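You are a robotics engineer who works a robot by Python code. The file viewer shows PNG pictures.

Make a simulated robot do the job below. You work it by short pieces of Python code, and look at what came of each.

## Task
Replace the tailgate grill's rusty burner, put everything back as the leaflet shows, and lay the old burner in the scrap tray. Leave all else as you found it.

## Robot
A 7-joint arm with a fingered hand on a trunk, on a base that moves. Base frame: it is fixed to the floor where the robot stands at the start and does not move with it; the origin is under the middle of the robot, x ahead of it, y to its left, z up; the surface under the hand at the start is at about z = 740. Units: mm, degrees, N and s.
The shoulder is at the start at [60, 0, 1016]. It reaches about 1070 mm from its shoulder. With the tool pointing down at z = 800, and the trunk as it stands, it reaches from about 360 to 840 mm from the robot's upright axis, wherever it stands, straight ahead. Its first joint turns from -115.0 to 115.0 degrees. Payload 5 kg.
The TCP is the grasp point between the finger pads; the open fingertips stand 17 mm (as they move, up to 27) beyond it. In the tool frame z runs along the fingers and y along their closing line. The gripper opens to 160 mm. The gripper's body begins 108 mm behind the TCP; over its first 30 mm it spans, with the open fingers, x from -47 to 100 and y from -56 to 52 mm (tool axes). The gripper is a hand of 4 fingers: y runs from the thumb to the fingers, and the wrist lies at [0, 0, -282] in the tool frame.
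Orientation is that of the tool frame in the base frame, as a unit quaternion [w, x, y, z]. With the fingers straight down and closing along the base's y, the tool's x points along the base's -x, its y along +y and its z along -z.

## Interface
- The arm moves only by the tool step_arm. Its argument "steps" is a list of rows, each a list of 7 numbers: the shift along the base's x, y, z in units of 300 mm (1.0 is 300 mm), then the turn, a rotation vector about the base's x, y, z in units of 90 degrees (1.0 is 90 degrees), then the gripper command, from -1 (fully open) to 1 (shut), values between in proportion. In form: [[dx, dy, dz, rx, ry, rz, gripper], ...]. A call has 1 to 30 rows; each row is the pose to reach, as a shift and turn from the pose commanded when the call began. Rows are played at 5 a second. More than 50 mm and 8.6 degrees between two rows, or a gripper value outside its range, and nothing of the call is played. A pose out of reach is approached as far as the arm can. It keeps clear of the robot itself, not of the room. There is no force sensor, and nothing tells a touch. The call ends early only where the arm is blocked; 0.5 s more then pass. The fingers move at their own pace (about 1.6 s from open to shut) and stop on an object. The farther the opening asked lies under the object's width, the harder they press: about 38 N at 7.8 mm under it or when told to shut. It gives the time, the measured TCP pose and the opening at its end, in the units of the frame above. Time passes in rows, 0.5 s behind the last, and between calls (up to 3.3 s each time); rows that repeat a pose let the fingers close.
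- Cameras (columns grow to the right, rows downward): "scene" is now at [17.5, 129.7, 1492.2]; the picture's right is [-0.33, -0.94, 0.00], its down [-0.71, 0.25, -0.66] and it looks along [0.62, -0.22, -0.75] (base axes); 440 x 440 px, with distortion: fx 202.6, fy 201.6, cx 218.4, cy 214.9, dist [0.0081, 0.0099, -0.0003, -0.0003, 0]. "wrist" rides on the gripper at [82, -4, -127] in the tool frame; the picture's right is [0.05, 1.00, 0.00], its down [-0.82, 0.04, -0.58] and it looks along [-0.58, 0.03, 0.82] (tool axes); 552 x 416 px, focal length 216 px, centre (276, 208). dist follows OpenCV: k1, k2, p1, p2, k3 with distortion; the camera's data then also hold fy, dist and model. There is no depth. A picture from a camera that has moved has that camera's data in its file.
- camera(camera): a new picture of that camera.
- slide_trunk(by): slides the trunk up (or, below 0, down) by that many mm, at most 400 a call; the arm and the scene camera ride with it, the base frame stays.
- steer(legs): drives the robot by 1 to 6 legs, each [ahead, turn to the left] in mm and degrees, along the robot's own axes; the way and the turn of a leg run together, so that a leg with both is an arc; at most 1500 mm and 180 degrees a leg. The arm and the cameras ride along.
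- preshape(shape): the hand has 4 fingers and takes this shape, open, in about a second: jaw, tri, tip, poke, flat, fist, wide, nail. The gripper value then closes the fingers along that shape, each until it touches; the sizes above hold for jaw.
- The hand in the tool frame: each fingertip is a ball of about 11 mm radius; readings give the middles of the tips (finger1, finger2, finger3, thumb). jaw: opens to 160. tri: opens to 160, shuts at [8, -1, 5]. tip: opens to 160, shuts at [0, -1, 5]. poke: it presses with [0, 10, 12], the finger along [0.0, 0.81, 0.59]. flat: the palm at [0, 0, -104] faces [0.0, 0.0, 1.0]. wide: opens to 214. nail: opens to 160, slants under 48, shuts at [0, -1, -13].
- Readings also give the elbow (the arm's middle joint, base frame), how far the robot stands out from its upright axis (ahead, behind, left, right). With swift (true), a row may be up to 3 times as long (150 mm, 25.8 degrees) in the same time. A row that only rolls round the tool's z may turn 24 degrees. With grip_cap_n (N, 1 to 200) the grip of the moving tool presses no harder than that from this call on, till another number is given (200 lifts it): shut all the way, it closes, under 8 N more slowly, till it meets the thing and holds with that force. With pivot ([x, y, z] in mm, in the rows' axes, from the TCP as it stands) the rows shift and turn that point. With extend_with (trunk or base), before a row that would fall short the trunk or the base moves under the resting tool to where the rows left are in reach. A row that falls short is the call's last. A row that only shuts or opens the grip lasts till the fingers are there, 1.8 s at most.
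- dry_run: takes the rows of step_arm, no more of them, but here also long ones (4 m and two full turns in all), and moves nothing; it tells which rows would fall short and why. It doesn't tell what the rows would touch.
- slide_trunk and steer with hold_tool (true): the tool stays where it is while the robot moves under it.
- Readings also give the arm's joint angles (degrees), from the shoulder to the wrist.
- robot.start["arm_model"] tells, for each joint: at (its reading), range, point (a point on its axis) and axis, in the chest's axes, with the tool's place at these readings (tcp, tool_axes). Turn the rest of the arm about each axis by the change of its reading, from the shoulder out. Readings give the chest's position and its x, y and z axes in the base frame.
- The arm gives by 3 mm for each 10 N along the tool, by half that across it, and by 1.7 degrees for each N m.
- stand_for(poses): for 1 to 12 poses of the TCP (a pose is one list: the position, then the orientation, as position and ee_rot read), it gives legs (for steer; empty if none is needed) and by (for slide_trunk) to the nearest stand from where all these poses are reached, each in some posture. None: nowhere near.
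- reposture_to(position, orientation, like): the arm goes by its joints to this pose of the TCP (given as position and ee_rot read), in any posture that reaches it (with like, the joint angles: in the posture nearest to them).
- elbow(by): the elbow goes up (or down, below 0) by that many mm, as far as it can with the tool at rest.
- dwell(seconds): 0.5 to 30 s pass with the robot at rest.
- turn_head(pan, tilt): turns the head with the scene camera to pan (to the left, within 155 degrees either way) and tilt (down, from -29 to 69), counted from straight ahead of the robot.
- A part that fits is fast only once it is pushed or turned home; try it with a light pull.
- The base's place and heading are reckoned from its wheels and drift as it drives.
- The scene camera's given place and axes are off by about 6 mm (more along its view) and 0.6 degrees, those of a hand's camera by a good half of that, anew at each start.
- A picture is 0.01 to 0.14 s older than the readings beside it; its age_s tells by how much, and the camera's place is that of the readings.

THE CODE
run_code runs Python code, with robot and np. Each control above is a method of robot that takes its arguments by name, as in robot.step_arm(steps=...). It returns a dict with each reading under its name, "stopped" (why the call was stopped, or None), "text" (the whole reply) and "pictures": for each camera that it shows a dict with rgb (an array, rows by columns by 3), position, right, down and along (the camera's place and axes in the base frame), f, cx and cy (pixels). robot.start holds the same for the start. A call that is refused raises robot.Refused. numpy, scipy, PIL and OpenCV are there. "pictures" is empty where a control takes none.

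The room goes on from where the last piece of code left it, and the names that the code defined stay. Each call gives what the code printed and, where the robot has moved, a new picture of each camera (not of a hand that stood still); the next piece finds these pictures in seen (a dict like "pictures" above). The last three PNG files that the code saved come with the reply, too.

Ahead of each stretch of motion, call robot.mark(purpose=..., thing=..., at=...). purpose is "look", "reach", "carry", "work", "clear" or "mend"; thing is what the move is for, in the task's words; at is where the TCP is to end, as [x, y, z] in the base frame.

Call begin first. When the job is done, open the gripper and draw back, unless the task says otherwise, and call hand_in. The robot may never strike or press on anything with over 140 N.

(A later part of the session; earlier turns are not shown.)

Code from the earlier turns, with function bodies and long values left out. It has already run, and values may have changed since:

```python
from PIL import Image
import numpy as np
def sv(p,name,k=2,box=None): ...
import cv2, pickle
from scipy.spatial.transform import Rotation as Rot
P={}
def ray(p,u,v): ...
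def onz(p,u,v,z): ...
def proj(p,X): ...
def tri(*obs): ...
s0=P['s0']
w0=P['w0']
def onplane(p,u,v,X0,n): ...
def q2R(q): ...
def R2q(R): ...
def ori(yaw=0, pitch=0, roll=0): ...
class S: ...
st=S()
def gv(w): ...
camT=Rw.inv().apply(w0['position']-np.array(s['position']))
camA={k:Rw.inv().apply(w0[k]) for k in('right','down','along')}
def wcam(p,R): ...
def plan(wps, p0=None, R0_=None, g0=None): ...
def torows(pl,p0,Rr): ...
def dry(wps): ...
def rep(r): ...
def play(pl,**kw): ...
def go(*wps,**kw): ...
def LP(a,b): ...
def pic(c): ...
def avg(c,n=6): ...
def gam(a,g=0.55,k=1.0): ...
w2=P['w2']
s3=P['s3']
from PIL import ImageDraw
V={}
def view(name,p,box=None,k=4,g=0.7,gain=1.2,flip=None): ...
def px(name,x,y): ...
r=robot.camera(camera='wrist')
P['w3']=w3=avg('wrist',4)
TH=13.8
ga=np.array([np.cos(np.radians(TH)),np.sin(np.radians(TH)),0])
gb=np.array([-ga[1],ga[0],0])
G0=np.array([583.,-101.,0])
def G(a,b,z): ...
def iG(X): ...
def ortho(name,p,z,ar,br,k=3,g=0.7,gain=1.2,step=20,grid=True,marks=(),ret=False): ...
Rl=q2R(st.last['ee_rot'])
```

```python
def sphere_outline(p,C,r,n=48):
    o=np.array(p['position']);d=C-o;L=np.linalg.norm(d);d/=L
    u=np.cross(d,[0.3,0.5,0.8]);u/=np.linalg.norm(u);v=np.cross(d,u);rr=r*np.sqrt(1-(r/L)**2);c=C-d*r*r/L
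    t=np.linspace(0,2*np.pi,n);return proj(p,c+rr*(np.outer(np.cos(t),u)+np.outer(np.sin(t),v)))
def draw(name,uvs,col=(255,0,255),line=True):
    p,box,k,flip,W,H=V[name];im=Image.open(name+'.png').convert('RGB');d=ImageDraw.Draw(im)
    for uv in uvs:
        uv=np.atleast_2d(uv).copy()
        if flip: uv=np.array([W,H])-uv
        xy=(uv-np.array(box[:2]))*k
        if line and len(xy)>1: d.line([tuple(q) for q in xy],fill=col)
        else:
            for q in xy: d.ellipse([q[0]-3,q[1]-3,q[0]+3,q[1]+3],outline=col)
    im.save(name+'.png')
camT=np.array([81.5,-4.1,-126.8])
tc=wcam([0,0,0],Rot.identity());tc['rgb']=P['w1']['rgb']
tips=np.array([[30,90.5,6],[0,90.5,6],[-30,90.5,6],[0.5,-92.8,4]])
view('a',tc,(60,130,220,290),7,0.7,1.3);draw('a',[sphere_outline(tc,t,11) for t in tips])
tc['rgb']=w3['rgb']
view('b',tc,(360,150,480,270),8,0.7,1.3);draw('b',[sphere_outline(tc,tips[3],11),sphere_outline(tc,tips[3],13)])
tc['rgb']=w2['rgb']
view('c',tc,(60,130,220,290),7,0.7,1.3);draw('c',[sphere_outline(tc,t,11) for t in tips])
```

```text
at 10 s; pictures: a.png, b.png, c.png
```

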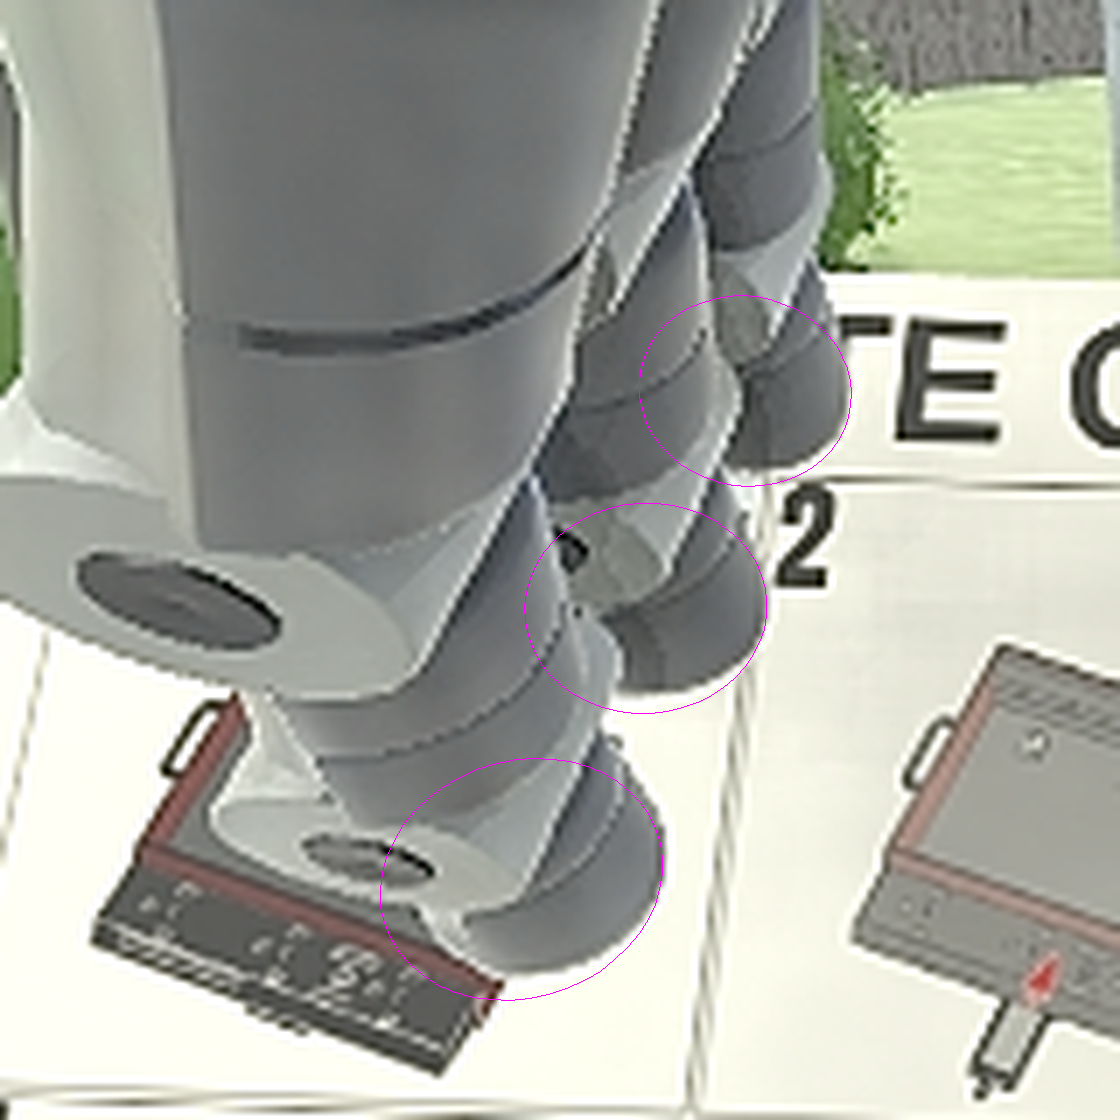

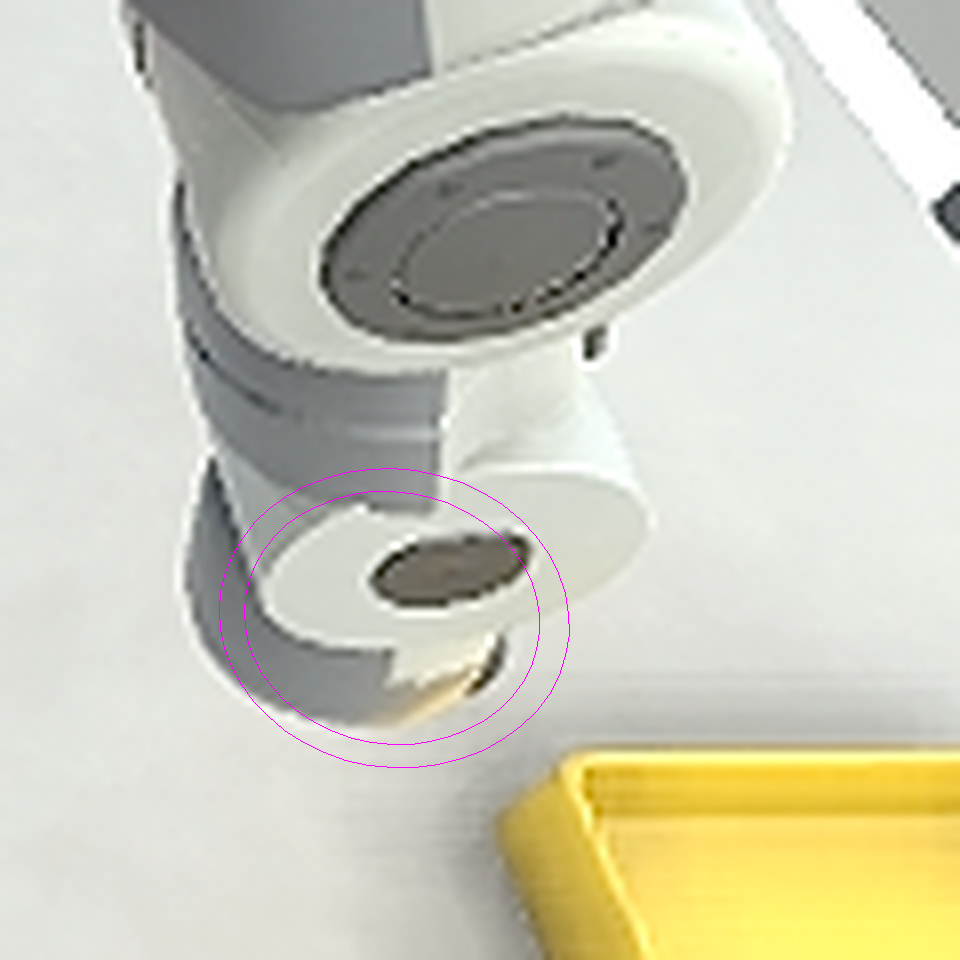

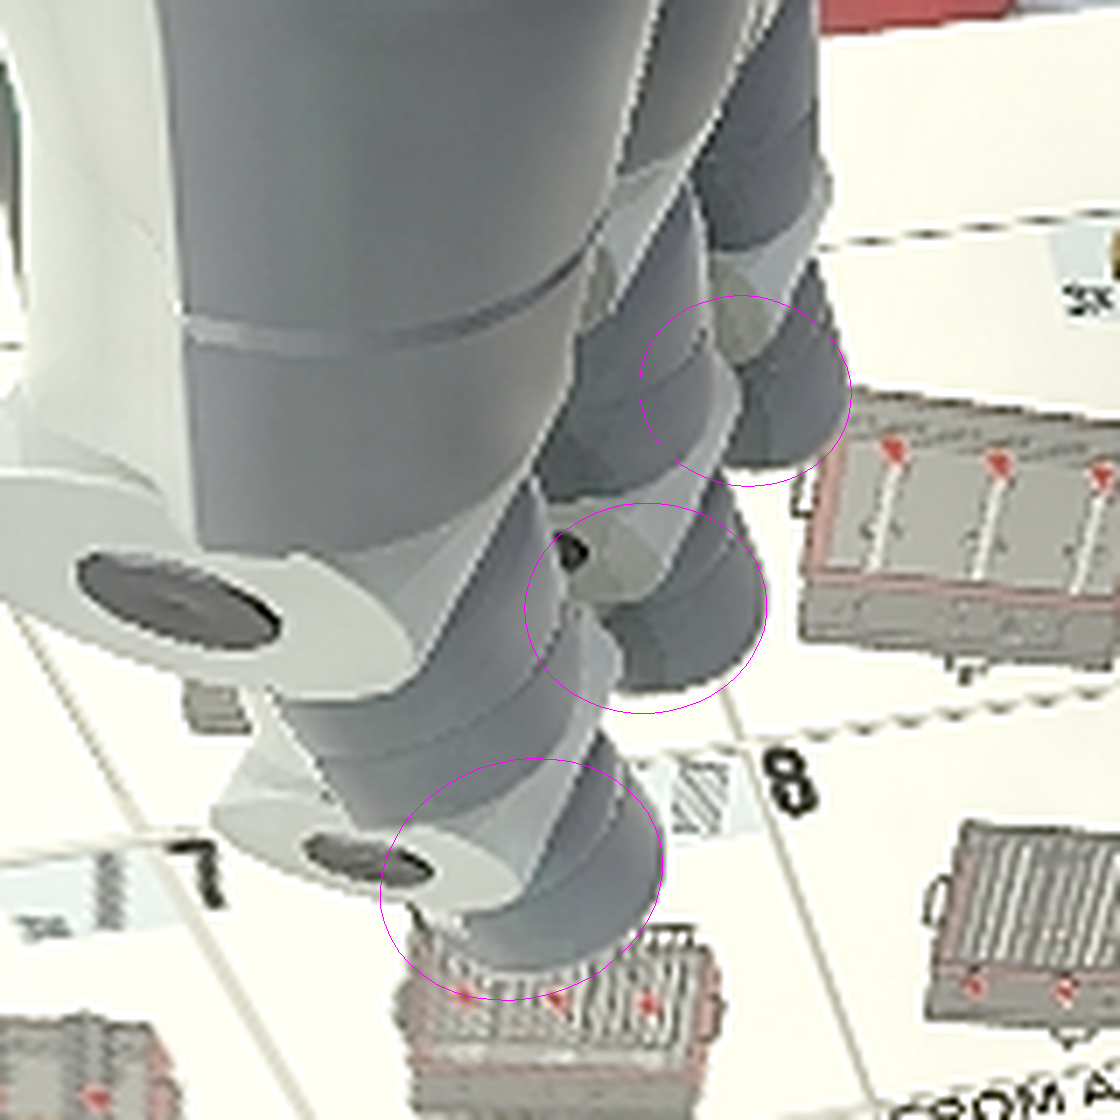

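```python
print('newburner tab',tri((w2,284,250.5),(w0,369,238),(s3,5.5,307)), onz(w2,284,250.5,750))
print('ring',tri((w2,459.5,21),(s0,121.3,312.7)))
for n,p,y in [('mid',G(0,-24,910),TH),('park grate',G(-130,-345,760),TH),('park tent',G(-130,-450,770),TH),('tray',G(-120,-600,790),TH),('tray f',G(-120,-600,790),TH-180),('park f',G(-130,-450,770),TH-180),('back post',G(120,0,830),TH),('new',[760,310,755],-67),('new',[760,310,755],113)]:
    print('--',n,np.round(p));print(dry([dict(p=[p[0],p[1],960],R=ori((y+10)/2)),dict(p=p,R=ori(y))]))
```

```text
newburner tab (array([840.2, 258.4, 727.7]), [2.6, 0.8, 2.7]) [820.7 250.7 750. ]
ring (array([321.7, 375.6, 742.6]), [1.5, 1.5])
-- mid [ 589. -124.  910.]
every row is in reach
fingertips at the last pose, as now bent (base frame): [[538.0, -44.0, 904.0], [567.0, -36.0, 904.0], [596.0, -29.0, 904.0], [611.0, -213.0, 906.0]]
-- park grate [ 539. -467.  760.]
every row is in reach
fingertips at the last pose, as now bent (base frame): [[488.0, -386.0, 754.0], [517.0, -379.0, 754.0], [547.0, -372.0, 754.0], [561.0, -556.0, 756.0]]
-- park tent [ 564. -569.  770.]
would fall short: row 1, 2 (row 1: joint 7 at its end (1 is at the shoulder); short by 48.0 mm and 0.0 degrees; another posture of the arm reaches the last pose; with extend_with the robot looks for a place from which the rows are in reach)
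fingertips at the last pose, as now bent (base frame): [[513.0, -488.0, 764.0], [543.0, -481.0, 764.0], [572.0, -474.0, 764.0], [586.0, -658.0, 766.0]]
-- tray [ 610. -712.  790.]
would fall short: row 1, 2 (row 1: joint 7 at its end (1 is at the shoulder); short by 224.0 mm and 2.0 degrees; no clear posture reaches the last pose from here; it does with the base 450.0 mm ahead and 0.0 to the left; with extend_with the robot looks for a place from which the rows are in reach)
fingertips at the last pose, as now bent (base frame): [[559.0, -632.0, 784.0], [588.0, -624.0, 784.0], [617.0, -617.0, 784.0], [631.0, -801.0, 786.0]]
-- tray f [ 610. -712.  790.]
would fall short: row 1, 2 (row 1: the arm is stretched; short by 206.0 mm and 45.0 degrees; no clear posture reaches the last pose from here; it does with the base 450.0 mm ahead and 0.0 to the left; with extend_with the robot looks for a place from which the rows are in reach)
fingertips at the last pose, as now bent (base frame): [[660.0, -792.0, 784.0], [631.0, -799.0, 784.0], [602.0, -806.0, 784.0], [588.0, -622.0, 786.0]]
-- park f [ 564. -569.  770.]
would fall short: row 1, 2 (row 1: the arm is stretched; short by 13.0 mm and 4.0 degrees; another posture of the arm reaches the last pose; with extend_with the robot looks for a place from which the rows are in reach)
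fingertips at the last pose, as now bent (base frame): [[615.0, -649.0, 764.0], [585.0, -656.0, 764.0], [556.0, -663.0, 764.0], [542.0, -479.0, 766.0]]
-- back post [700. -72. 830.]
every row is in reach
fingertips at the last pose, as now bent (base frame): [[649.0, 8.0, 824.0], [678.0, 15.0, 824.0], [707.0, 23.0, 824.0], [721.0, -161.0, 826.0]]
-- new [760 310 755]
would fall short: row 1, 2 (row 1: the arm is stretched; short by 22.0 mm and 1.0 degrees; another posture of the arm reaches the last pose; with extend_with the robot looks for a place from which the rows are in reach)
fingertips at the last pose, as now bent (base frame): [[831.0, 373.0, 749.0], [843.0, 346.0, 749.0], [854.0, 318.0, 749.0], [675.0, 275.0, 751.0]]
-- new [760 310 755]
would fall short: row 1, 2 (row 1: joint 7 at its end (1 is at the shoulder); short by 22.0 mm and 2.0 degrees; another posture of the arm reaches the last pose; with extend_with the robot looks for a place from which the rows are in reach)
fingertips at the last pose, as now bent (base frame): [[689.0, 248.0, 749.0], [677.0, 275.0, 749.0], [665.0, 303.0, 749.0], [845.0, 346.0, 751.0]]
at 10 s; pictures: scene, wrist
```

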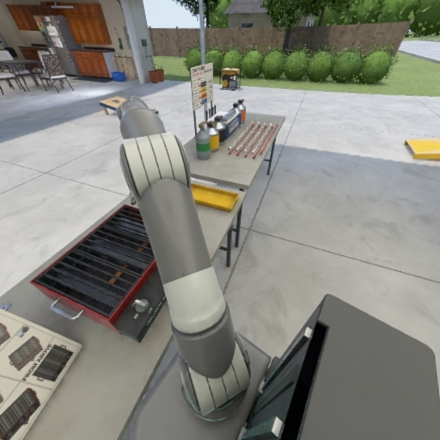

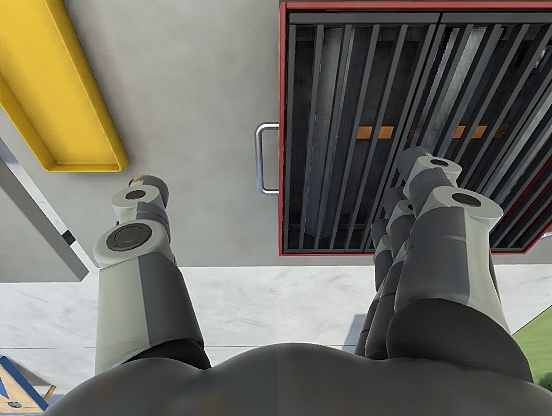

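```python
RG=ori(TH)
robot.mark(purpose='reach',thing='middle grate',at=G(0,-24.4,910).tolist())
r=robot.turn_head(pan=-20,tilt=50)
r=go(dict(p=G(0,-70,985),R=RG,g=gv(29),gnow=True,v=34),dict(p=G(0,-24.4,945),v=22))
print(r['fingertips'],iG(r['position']))
P['w4']=w4=avg('wrist',3)
view('a',w4,None,2.6)
ortho('b',w4,895,(-120,170),(-120,120),k=4)
```

```text
t 13.1 pos [ 591.6 -123.   944.9] err [ 2.8  1.7 -0.1] rot err [ 0.2 -0.1  0.2] w 45.1 stopped None q [15.4, 20.8, 2.8, 95.2, -22.2, 75.5, -137.5]
[[30.2, 26.8, 5.5], [0.6, 26.8, 6.4], [-30.1, 27.2, 5.9], [0.4, -40.3, 4.4]] [  3.1 -23.4 944.9]
at 13 s; pictures: scene, wrist, a.png, b.png
```

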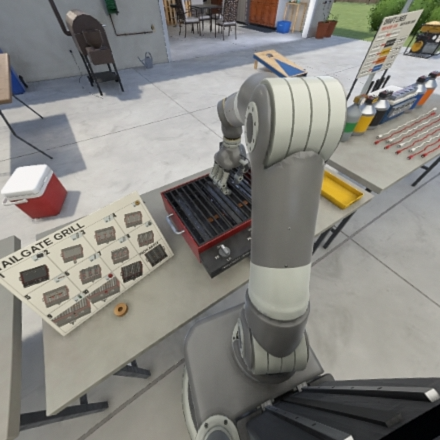

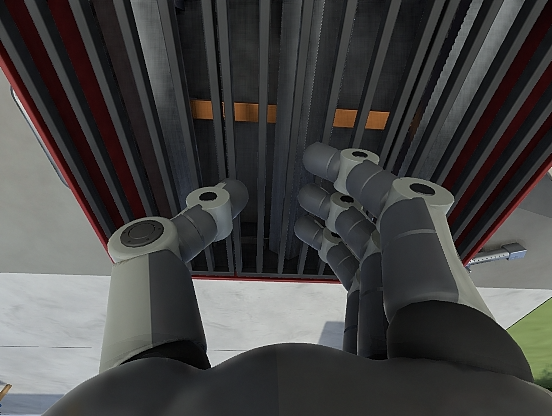

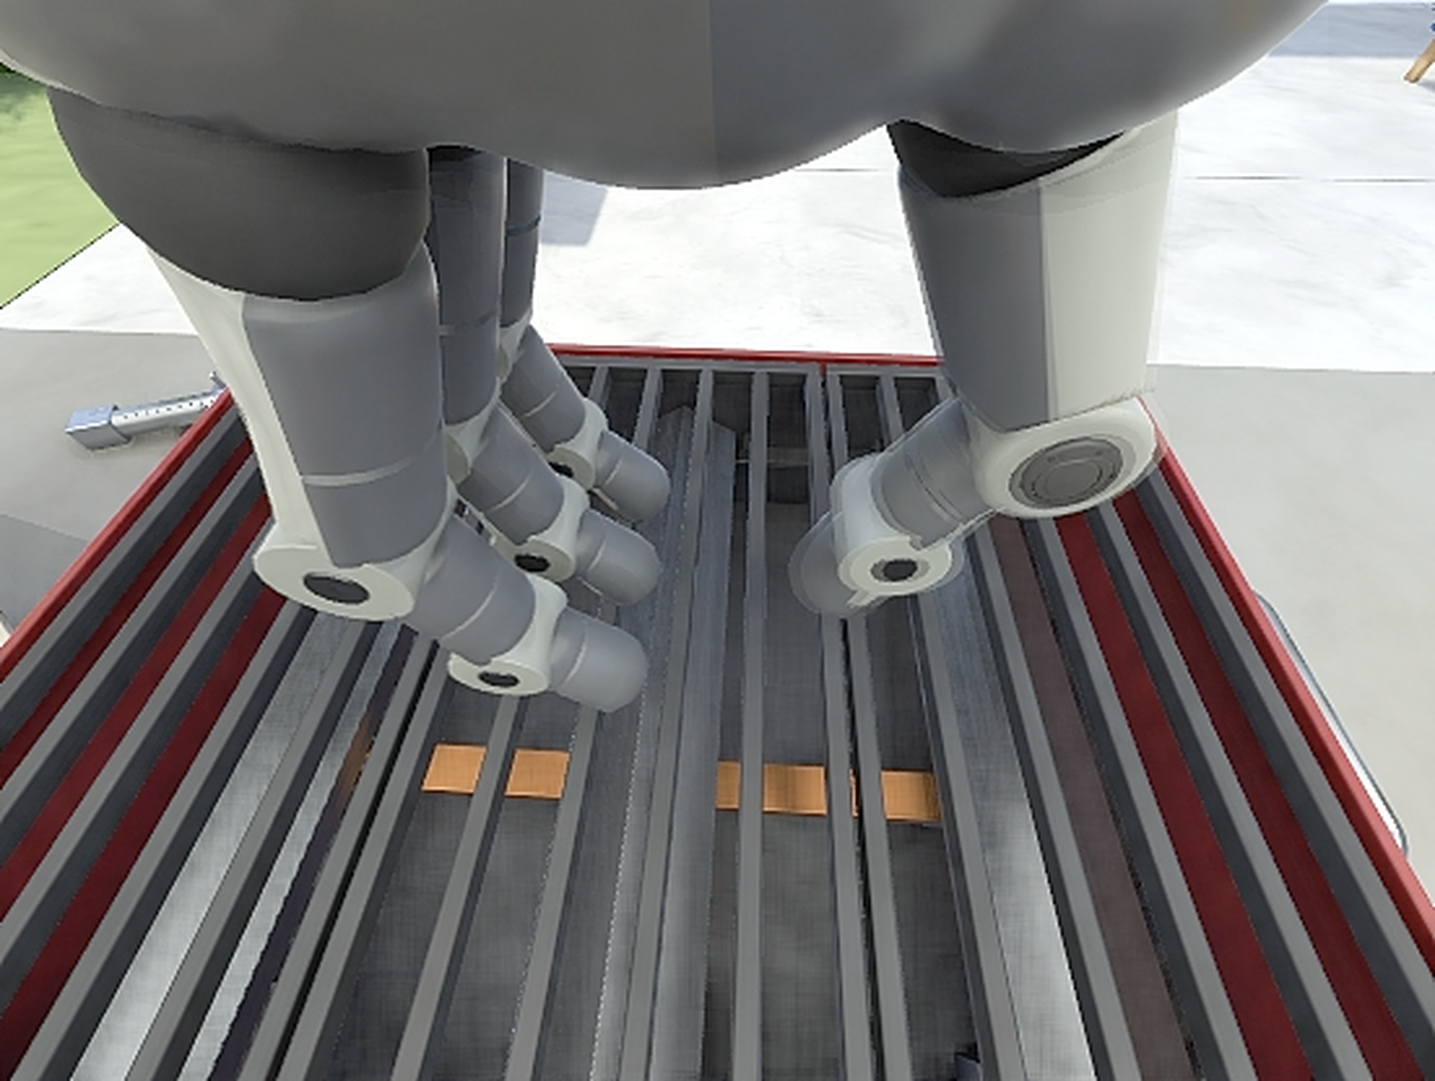

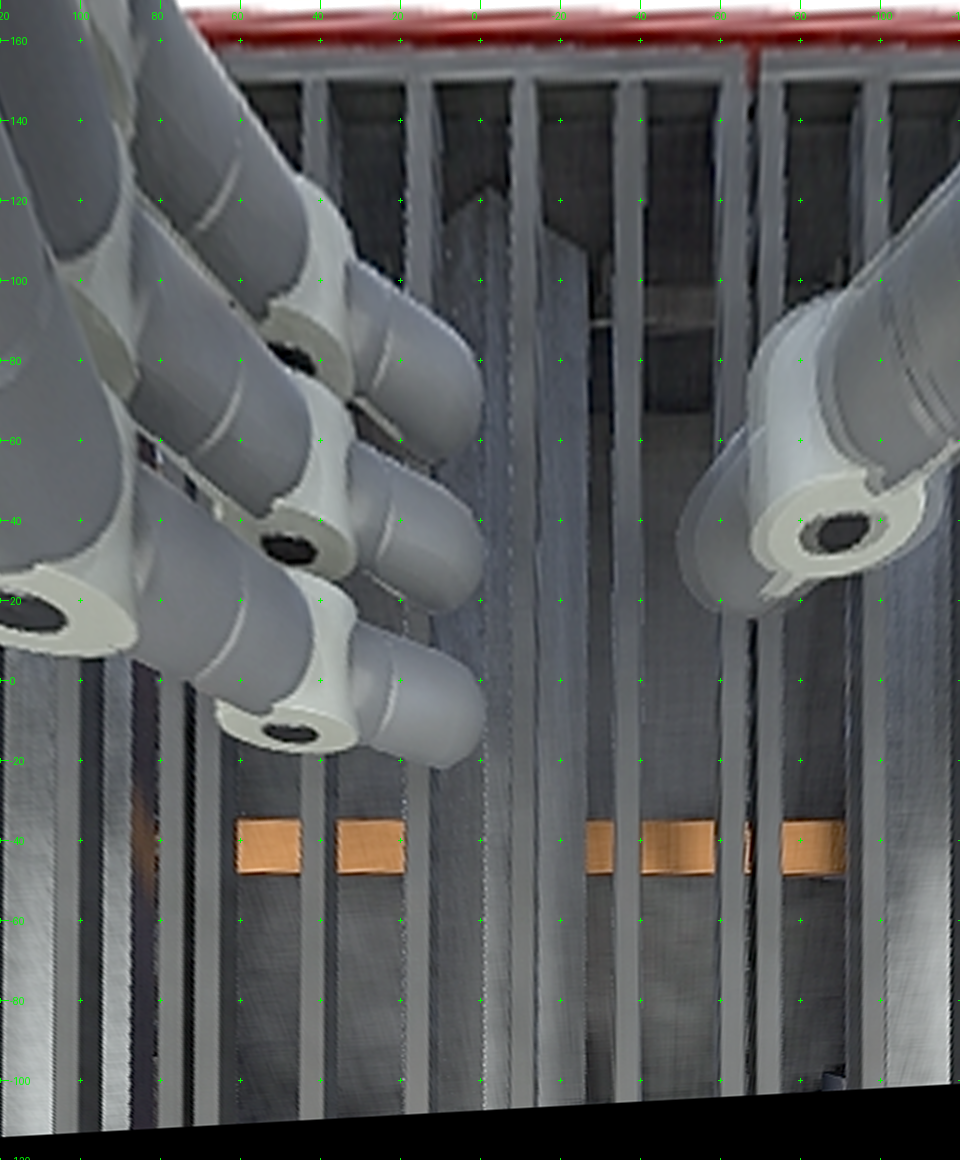

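```python
r=robot.dry_run(steps=[[0,0,0,0,0,0,st.g]]);print(r)
P['w4']=w4=avg('wrist',3)
print(iG(w4['position']))
view('a',w4,(170,150,390,330),6)
ortho('b',w4,895,(-120,170),(-120,120),k=4)
view('c',w4,(0,130,130,200),10,1,1)
```

```text
{'stopped': None, 'text': 'every row is in reach\nfingertips at the last pose, as now bent (base frame): [[554.0, -107.0, 939.0], [583.0, -100.0, 939.0], [612.0, -93.0, 939.0], [596.0, -154.0, 941.0]]', 'every row is in reach': '', 'fingertips at the last pose, as now bent (base frame)': [[554.0, -107.0, 939.0], [583.0, -100.0, 939.0], [612.0, -93.0, 939.0], [596.0, -154.0, 941.0]], 'pictures': {}}
[ -78.9  -29.4 1072.6]
at 13 s; pictures: scene, wrist, a.png, b.png, c.png
```

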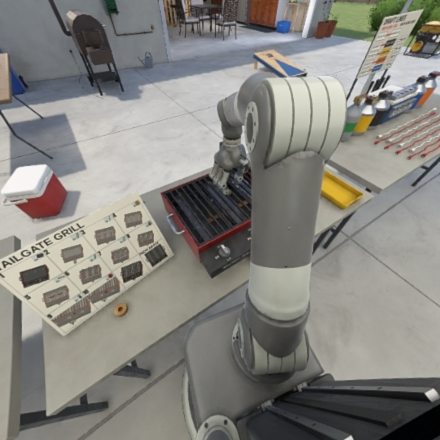

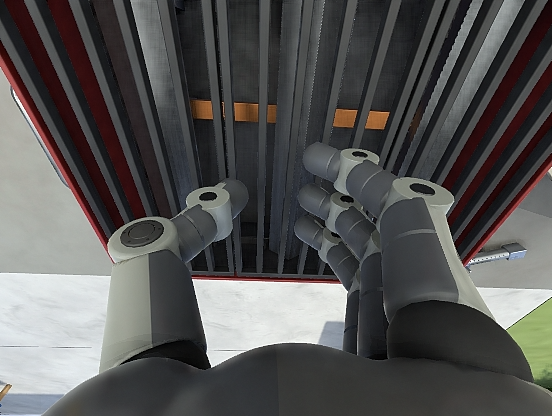

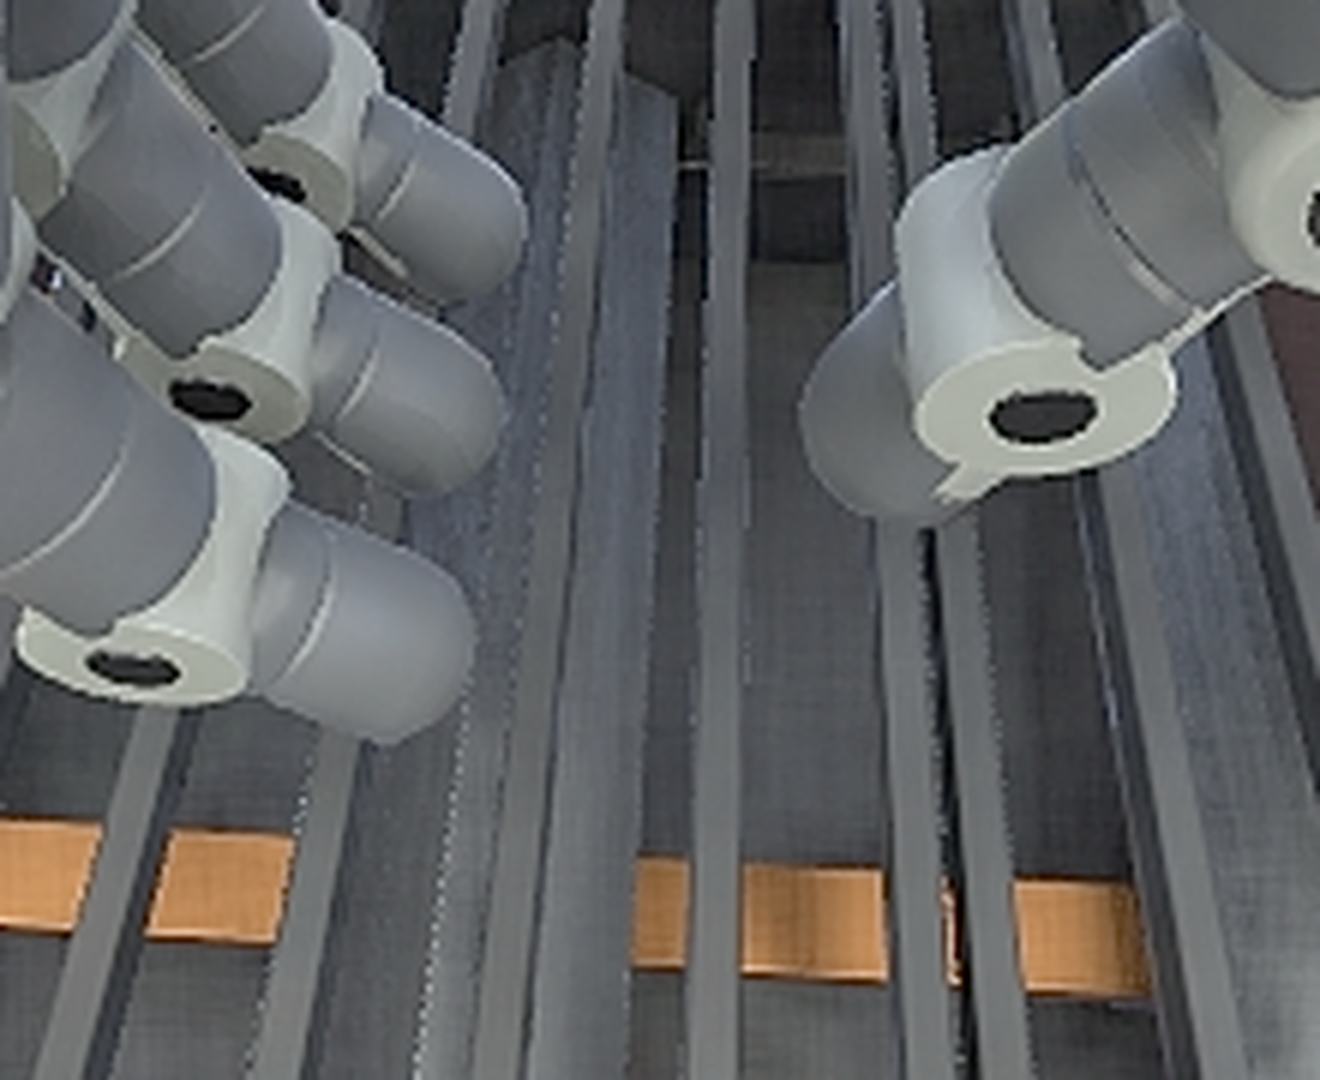

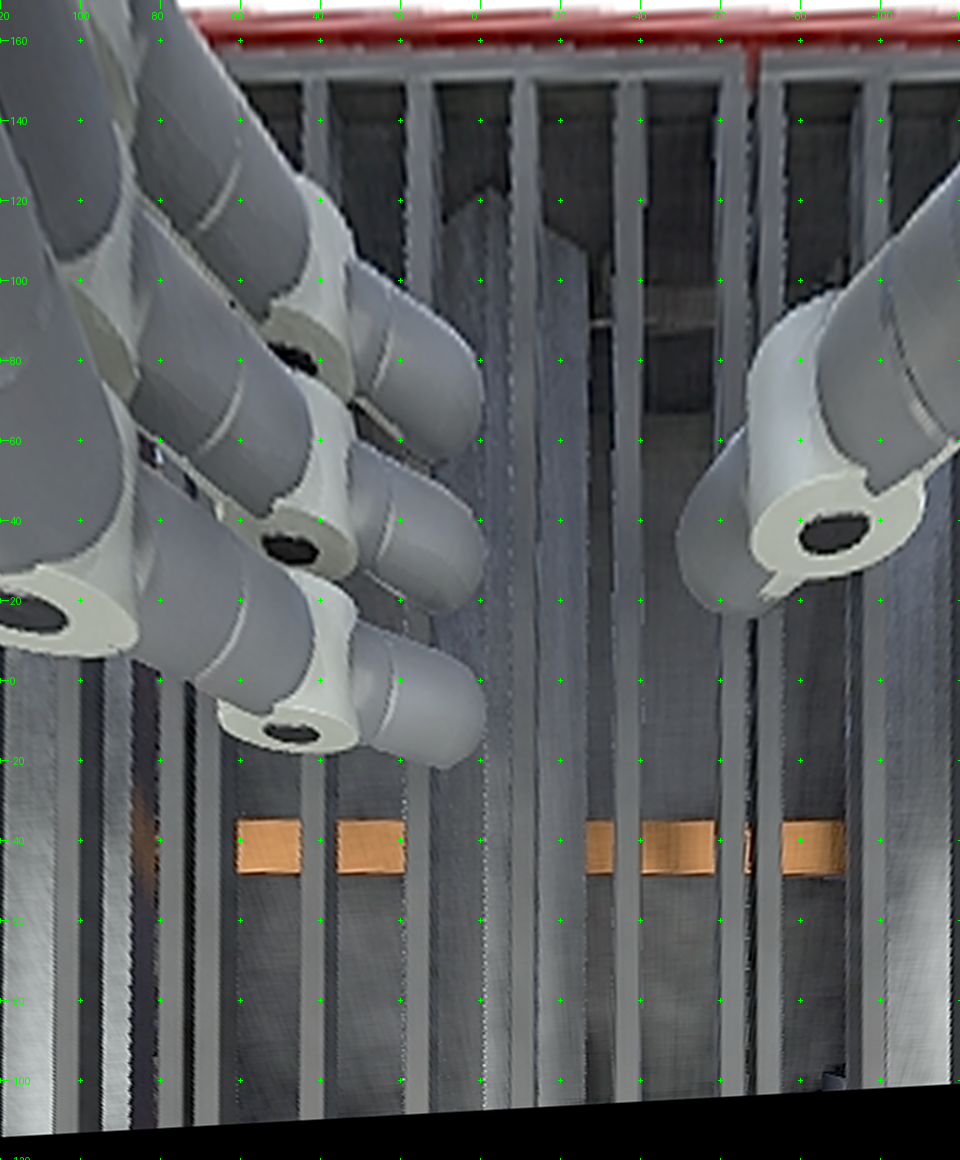

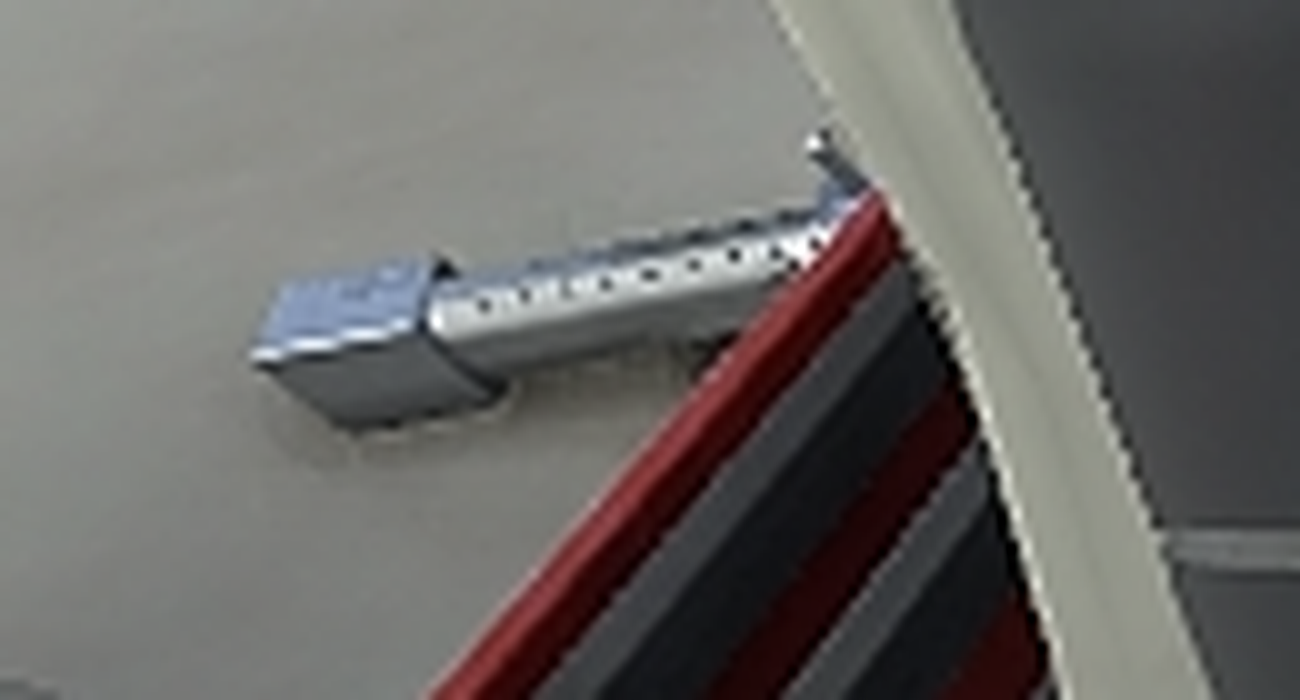

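```python
r=go(dict(p=G(0,-23.8,914),R=ori(TH,0,-1),v=8))
print(r['fingertips'],iG(r['position']))
P['w5']=w5=avg('wrist',2)
print(iG(w5['position']))
view('a',w5,(170,150,390,330),6)
ortho('b',w5,895,(-110,170),(-120,120),k=4)
```

```text
t 14.6 pos [ 588.6 -122.5  915. ] err [-0.1  1.6  1. ] rot err [-0.  -0.1  0.1] w 29.2 stopped None q [14.8, 21.8, 2.8, 98.5, -21.5, 69.6, -134.1]
[[30.4, 24.7, 6.9], [0.0, 25.1, 5.7], [-30.1, 25.5, 5.3], [0.2, -26.9, 3.8]] [  0.3 -22.2 915. ]
[ -81.3  -23.9 1041. ]
at 15 s; pictures: scene, wrist, a.png, b.png
```

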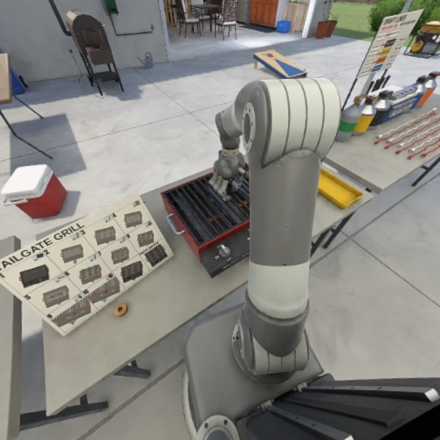

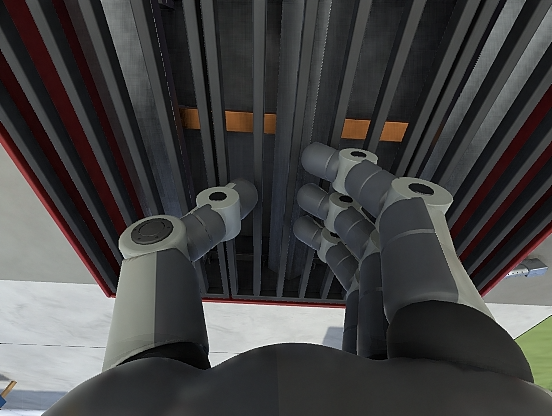

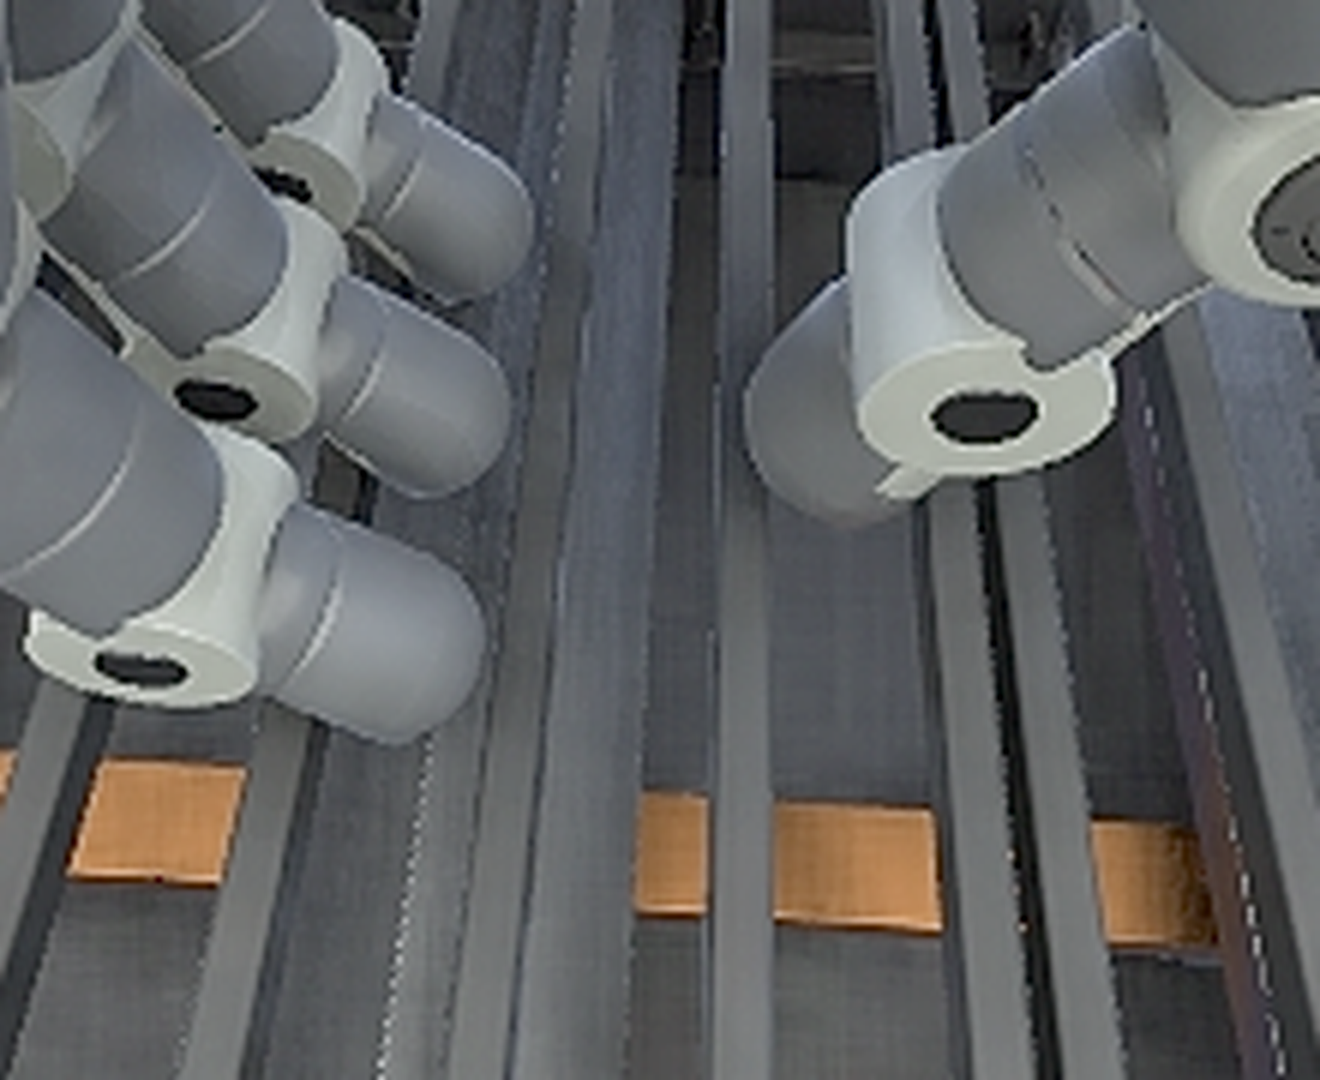

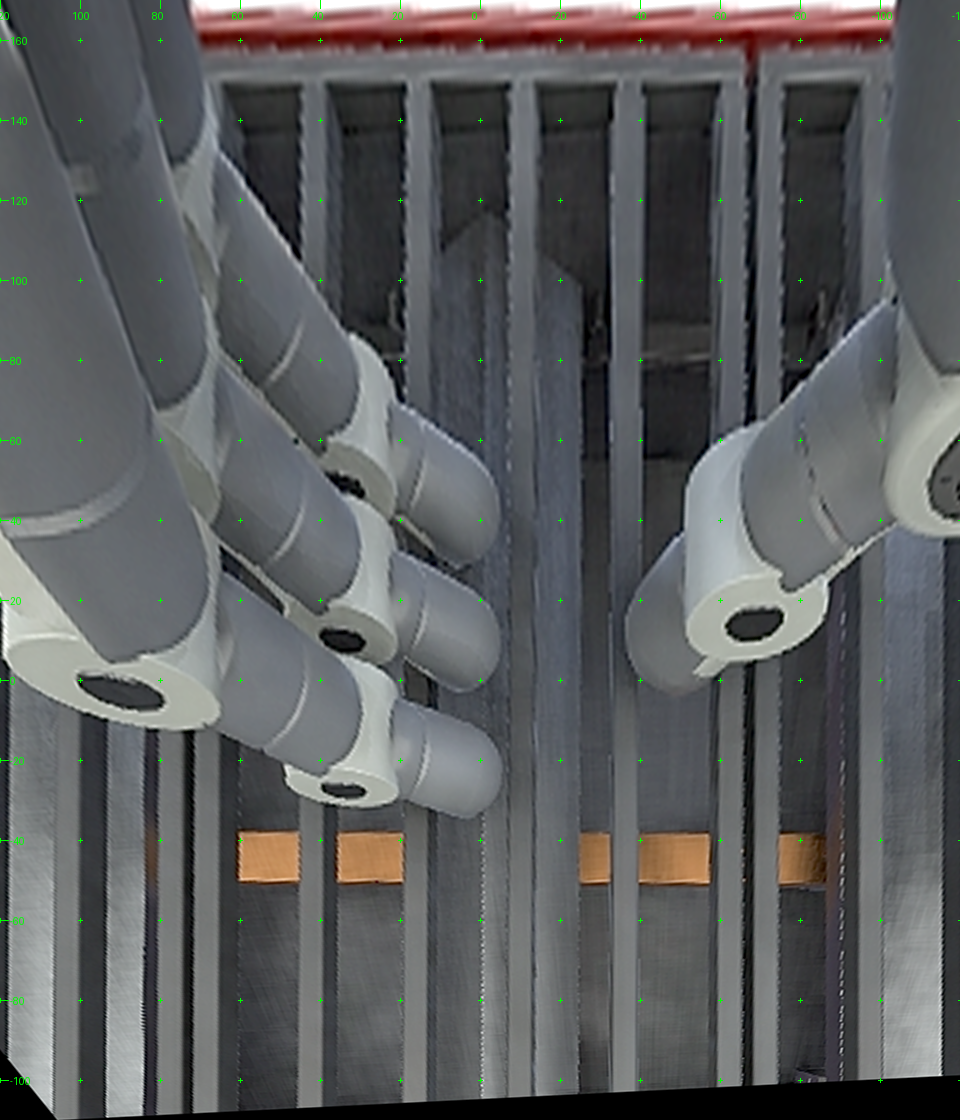

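```python
r=go(dict(p=G(0,-25.0,902),v=5))
print(r['fingertips'],iG(r['position']))
P['w6']=w6=avg('wrist',2)
print(iG(w6['position']))
ortho('b',w6,895,(-100,170),(-120,120),k=4)
```

```text
t 15.7 pos [ 589.3 -123.5  908.5] err [0.3 1.8 6.5] rot err [ 0.  -0.3  0.1] w 29.3 stopped None q [15.1, 22.3, 2.8, 98.8, -20.9, 68.4, -134.0]
[[30.0, 24.1, 5.7], [-0.4, 23.9, 6.0], [-30.0, 24.2, 6.1], [0.2, -26.9, 3.8]] [  0.8 -23.4 908.5]
[ -81.5  -27.5 1034.6]
at 16 s; pictures: scene, wrist, b.png
```

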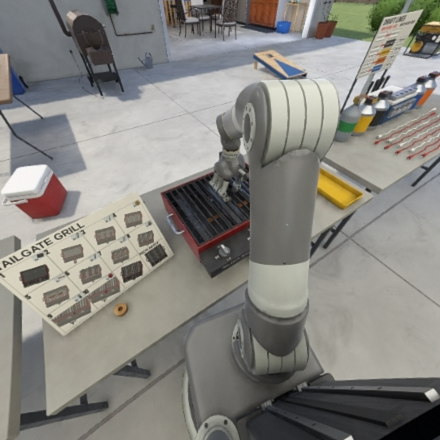

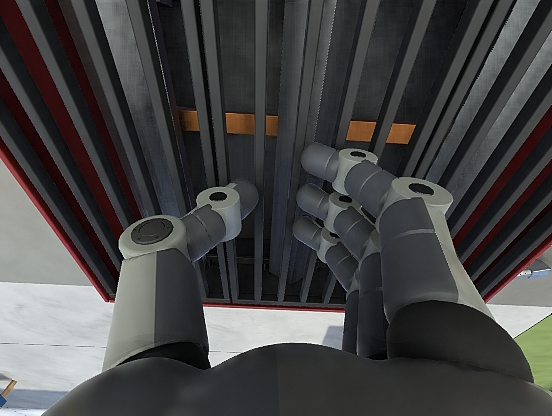

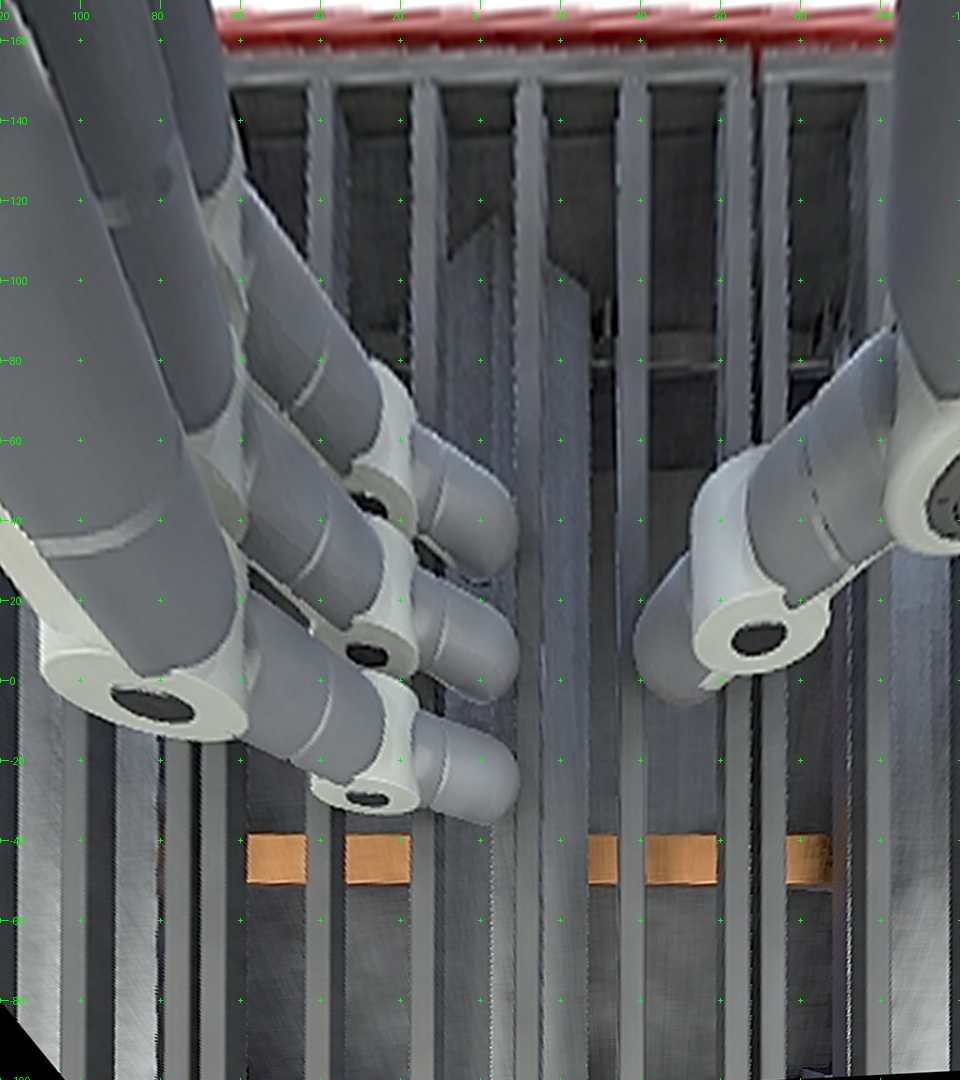

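```python
r=go(dict(g=1.0));print(r['fingertips'])
robot.mark(purpose='carry',thing='middle grate',at=G(-130,-360,760).tolist())
r=go(dict(p=G(0,-25,915),v=5),dict(p=G(0,-25,935),v=8))
print(r['fingertips'],iG(r['position']))
P['w7']=w7=avg('wrist',2)
view('a',w7,None,2.6)
view('b',pic('scene'),(150,140,270,270),8)
```

```text
t 16.3 pos [ 589.3 -123.4  908.2] err [0.3 1.9 6.2] rot err [ 0.2 -0.2  0.1] w 28.4 stopped None q [15.1, 22.4, 2.8, 98.8, -20.8, 68.5, -134.1]
[[30.0, 24.1, 5.7], [-0.2, 23.7, 6.2], [-29.8, 23.1, 6.3], [0.2, -26.3, 4.2]]
t 18.0 pos [ 589.1 -124.1  935.2] err [0.1 1.2 0.2] rot err [-0.  -0.1  0.2] w 6.0 stopped None q [15.1, 20.8, 2.8, 97.0, -22.4, 72.6, -135.6]
[[29.7, 14.5, 6.2], [-0.7, 13.7, 6.3], [-30.3, 14.3, 6.9], [0.1, -17.1, 5.3]] [  0.4 -23.9 935.2]
at 18 s; pictures: scene, wrist, a.png, b.png
```

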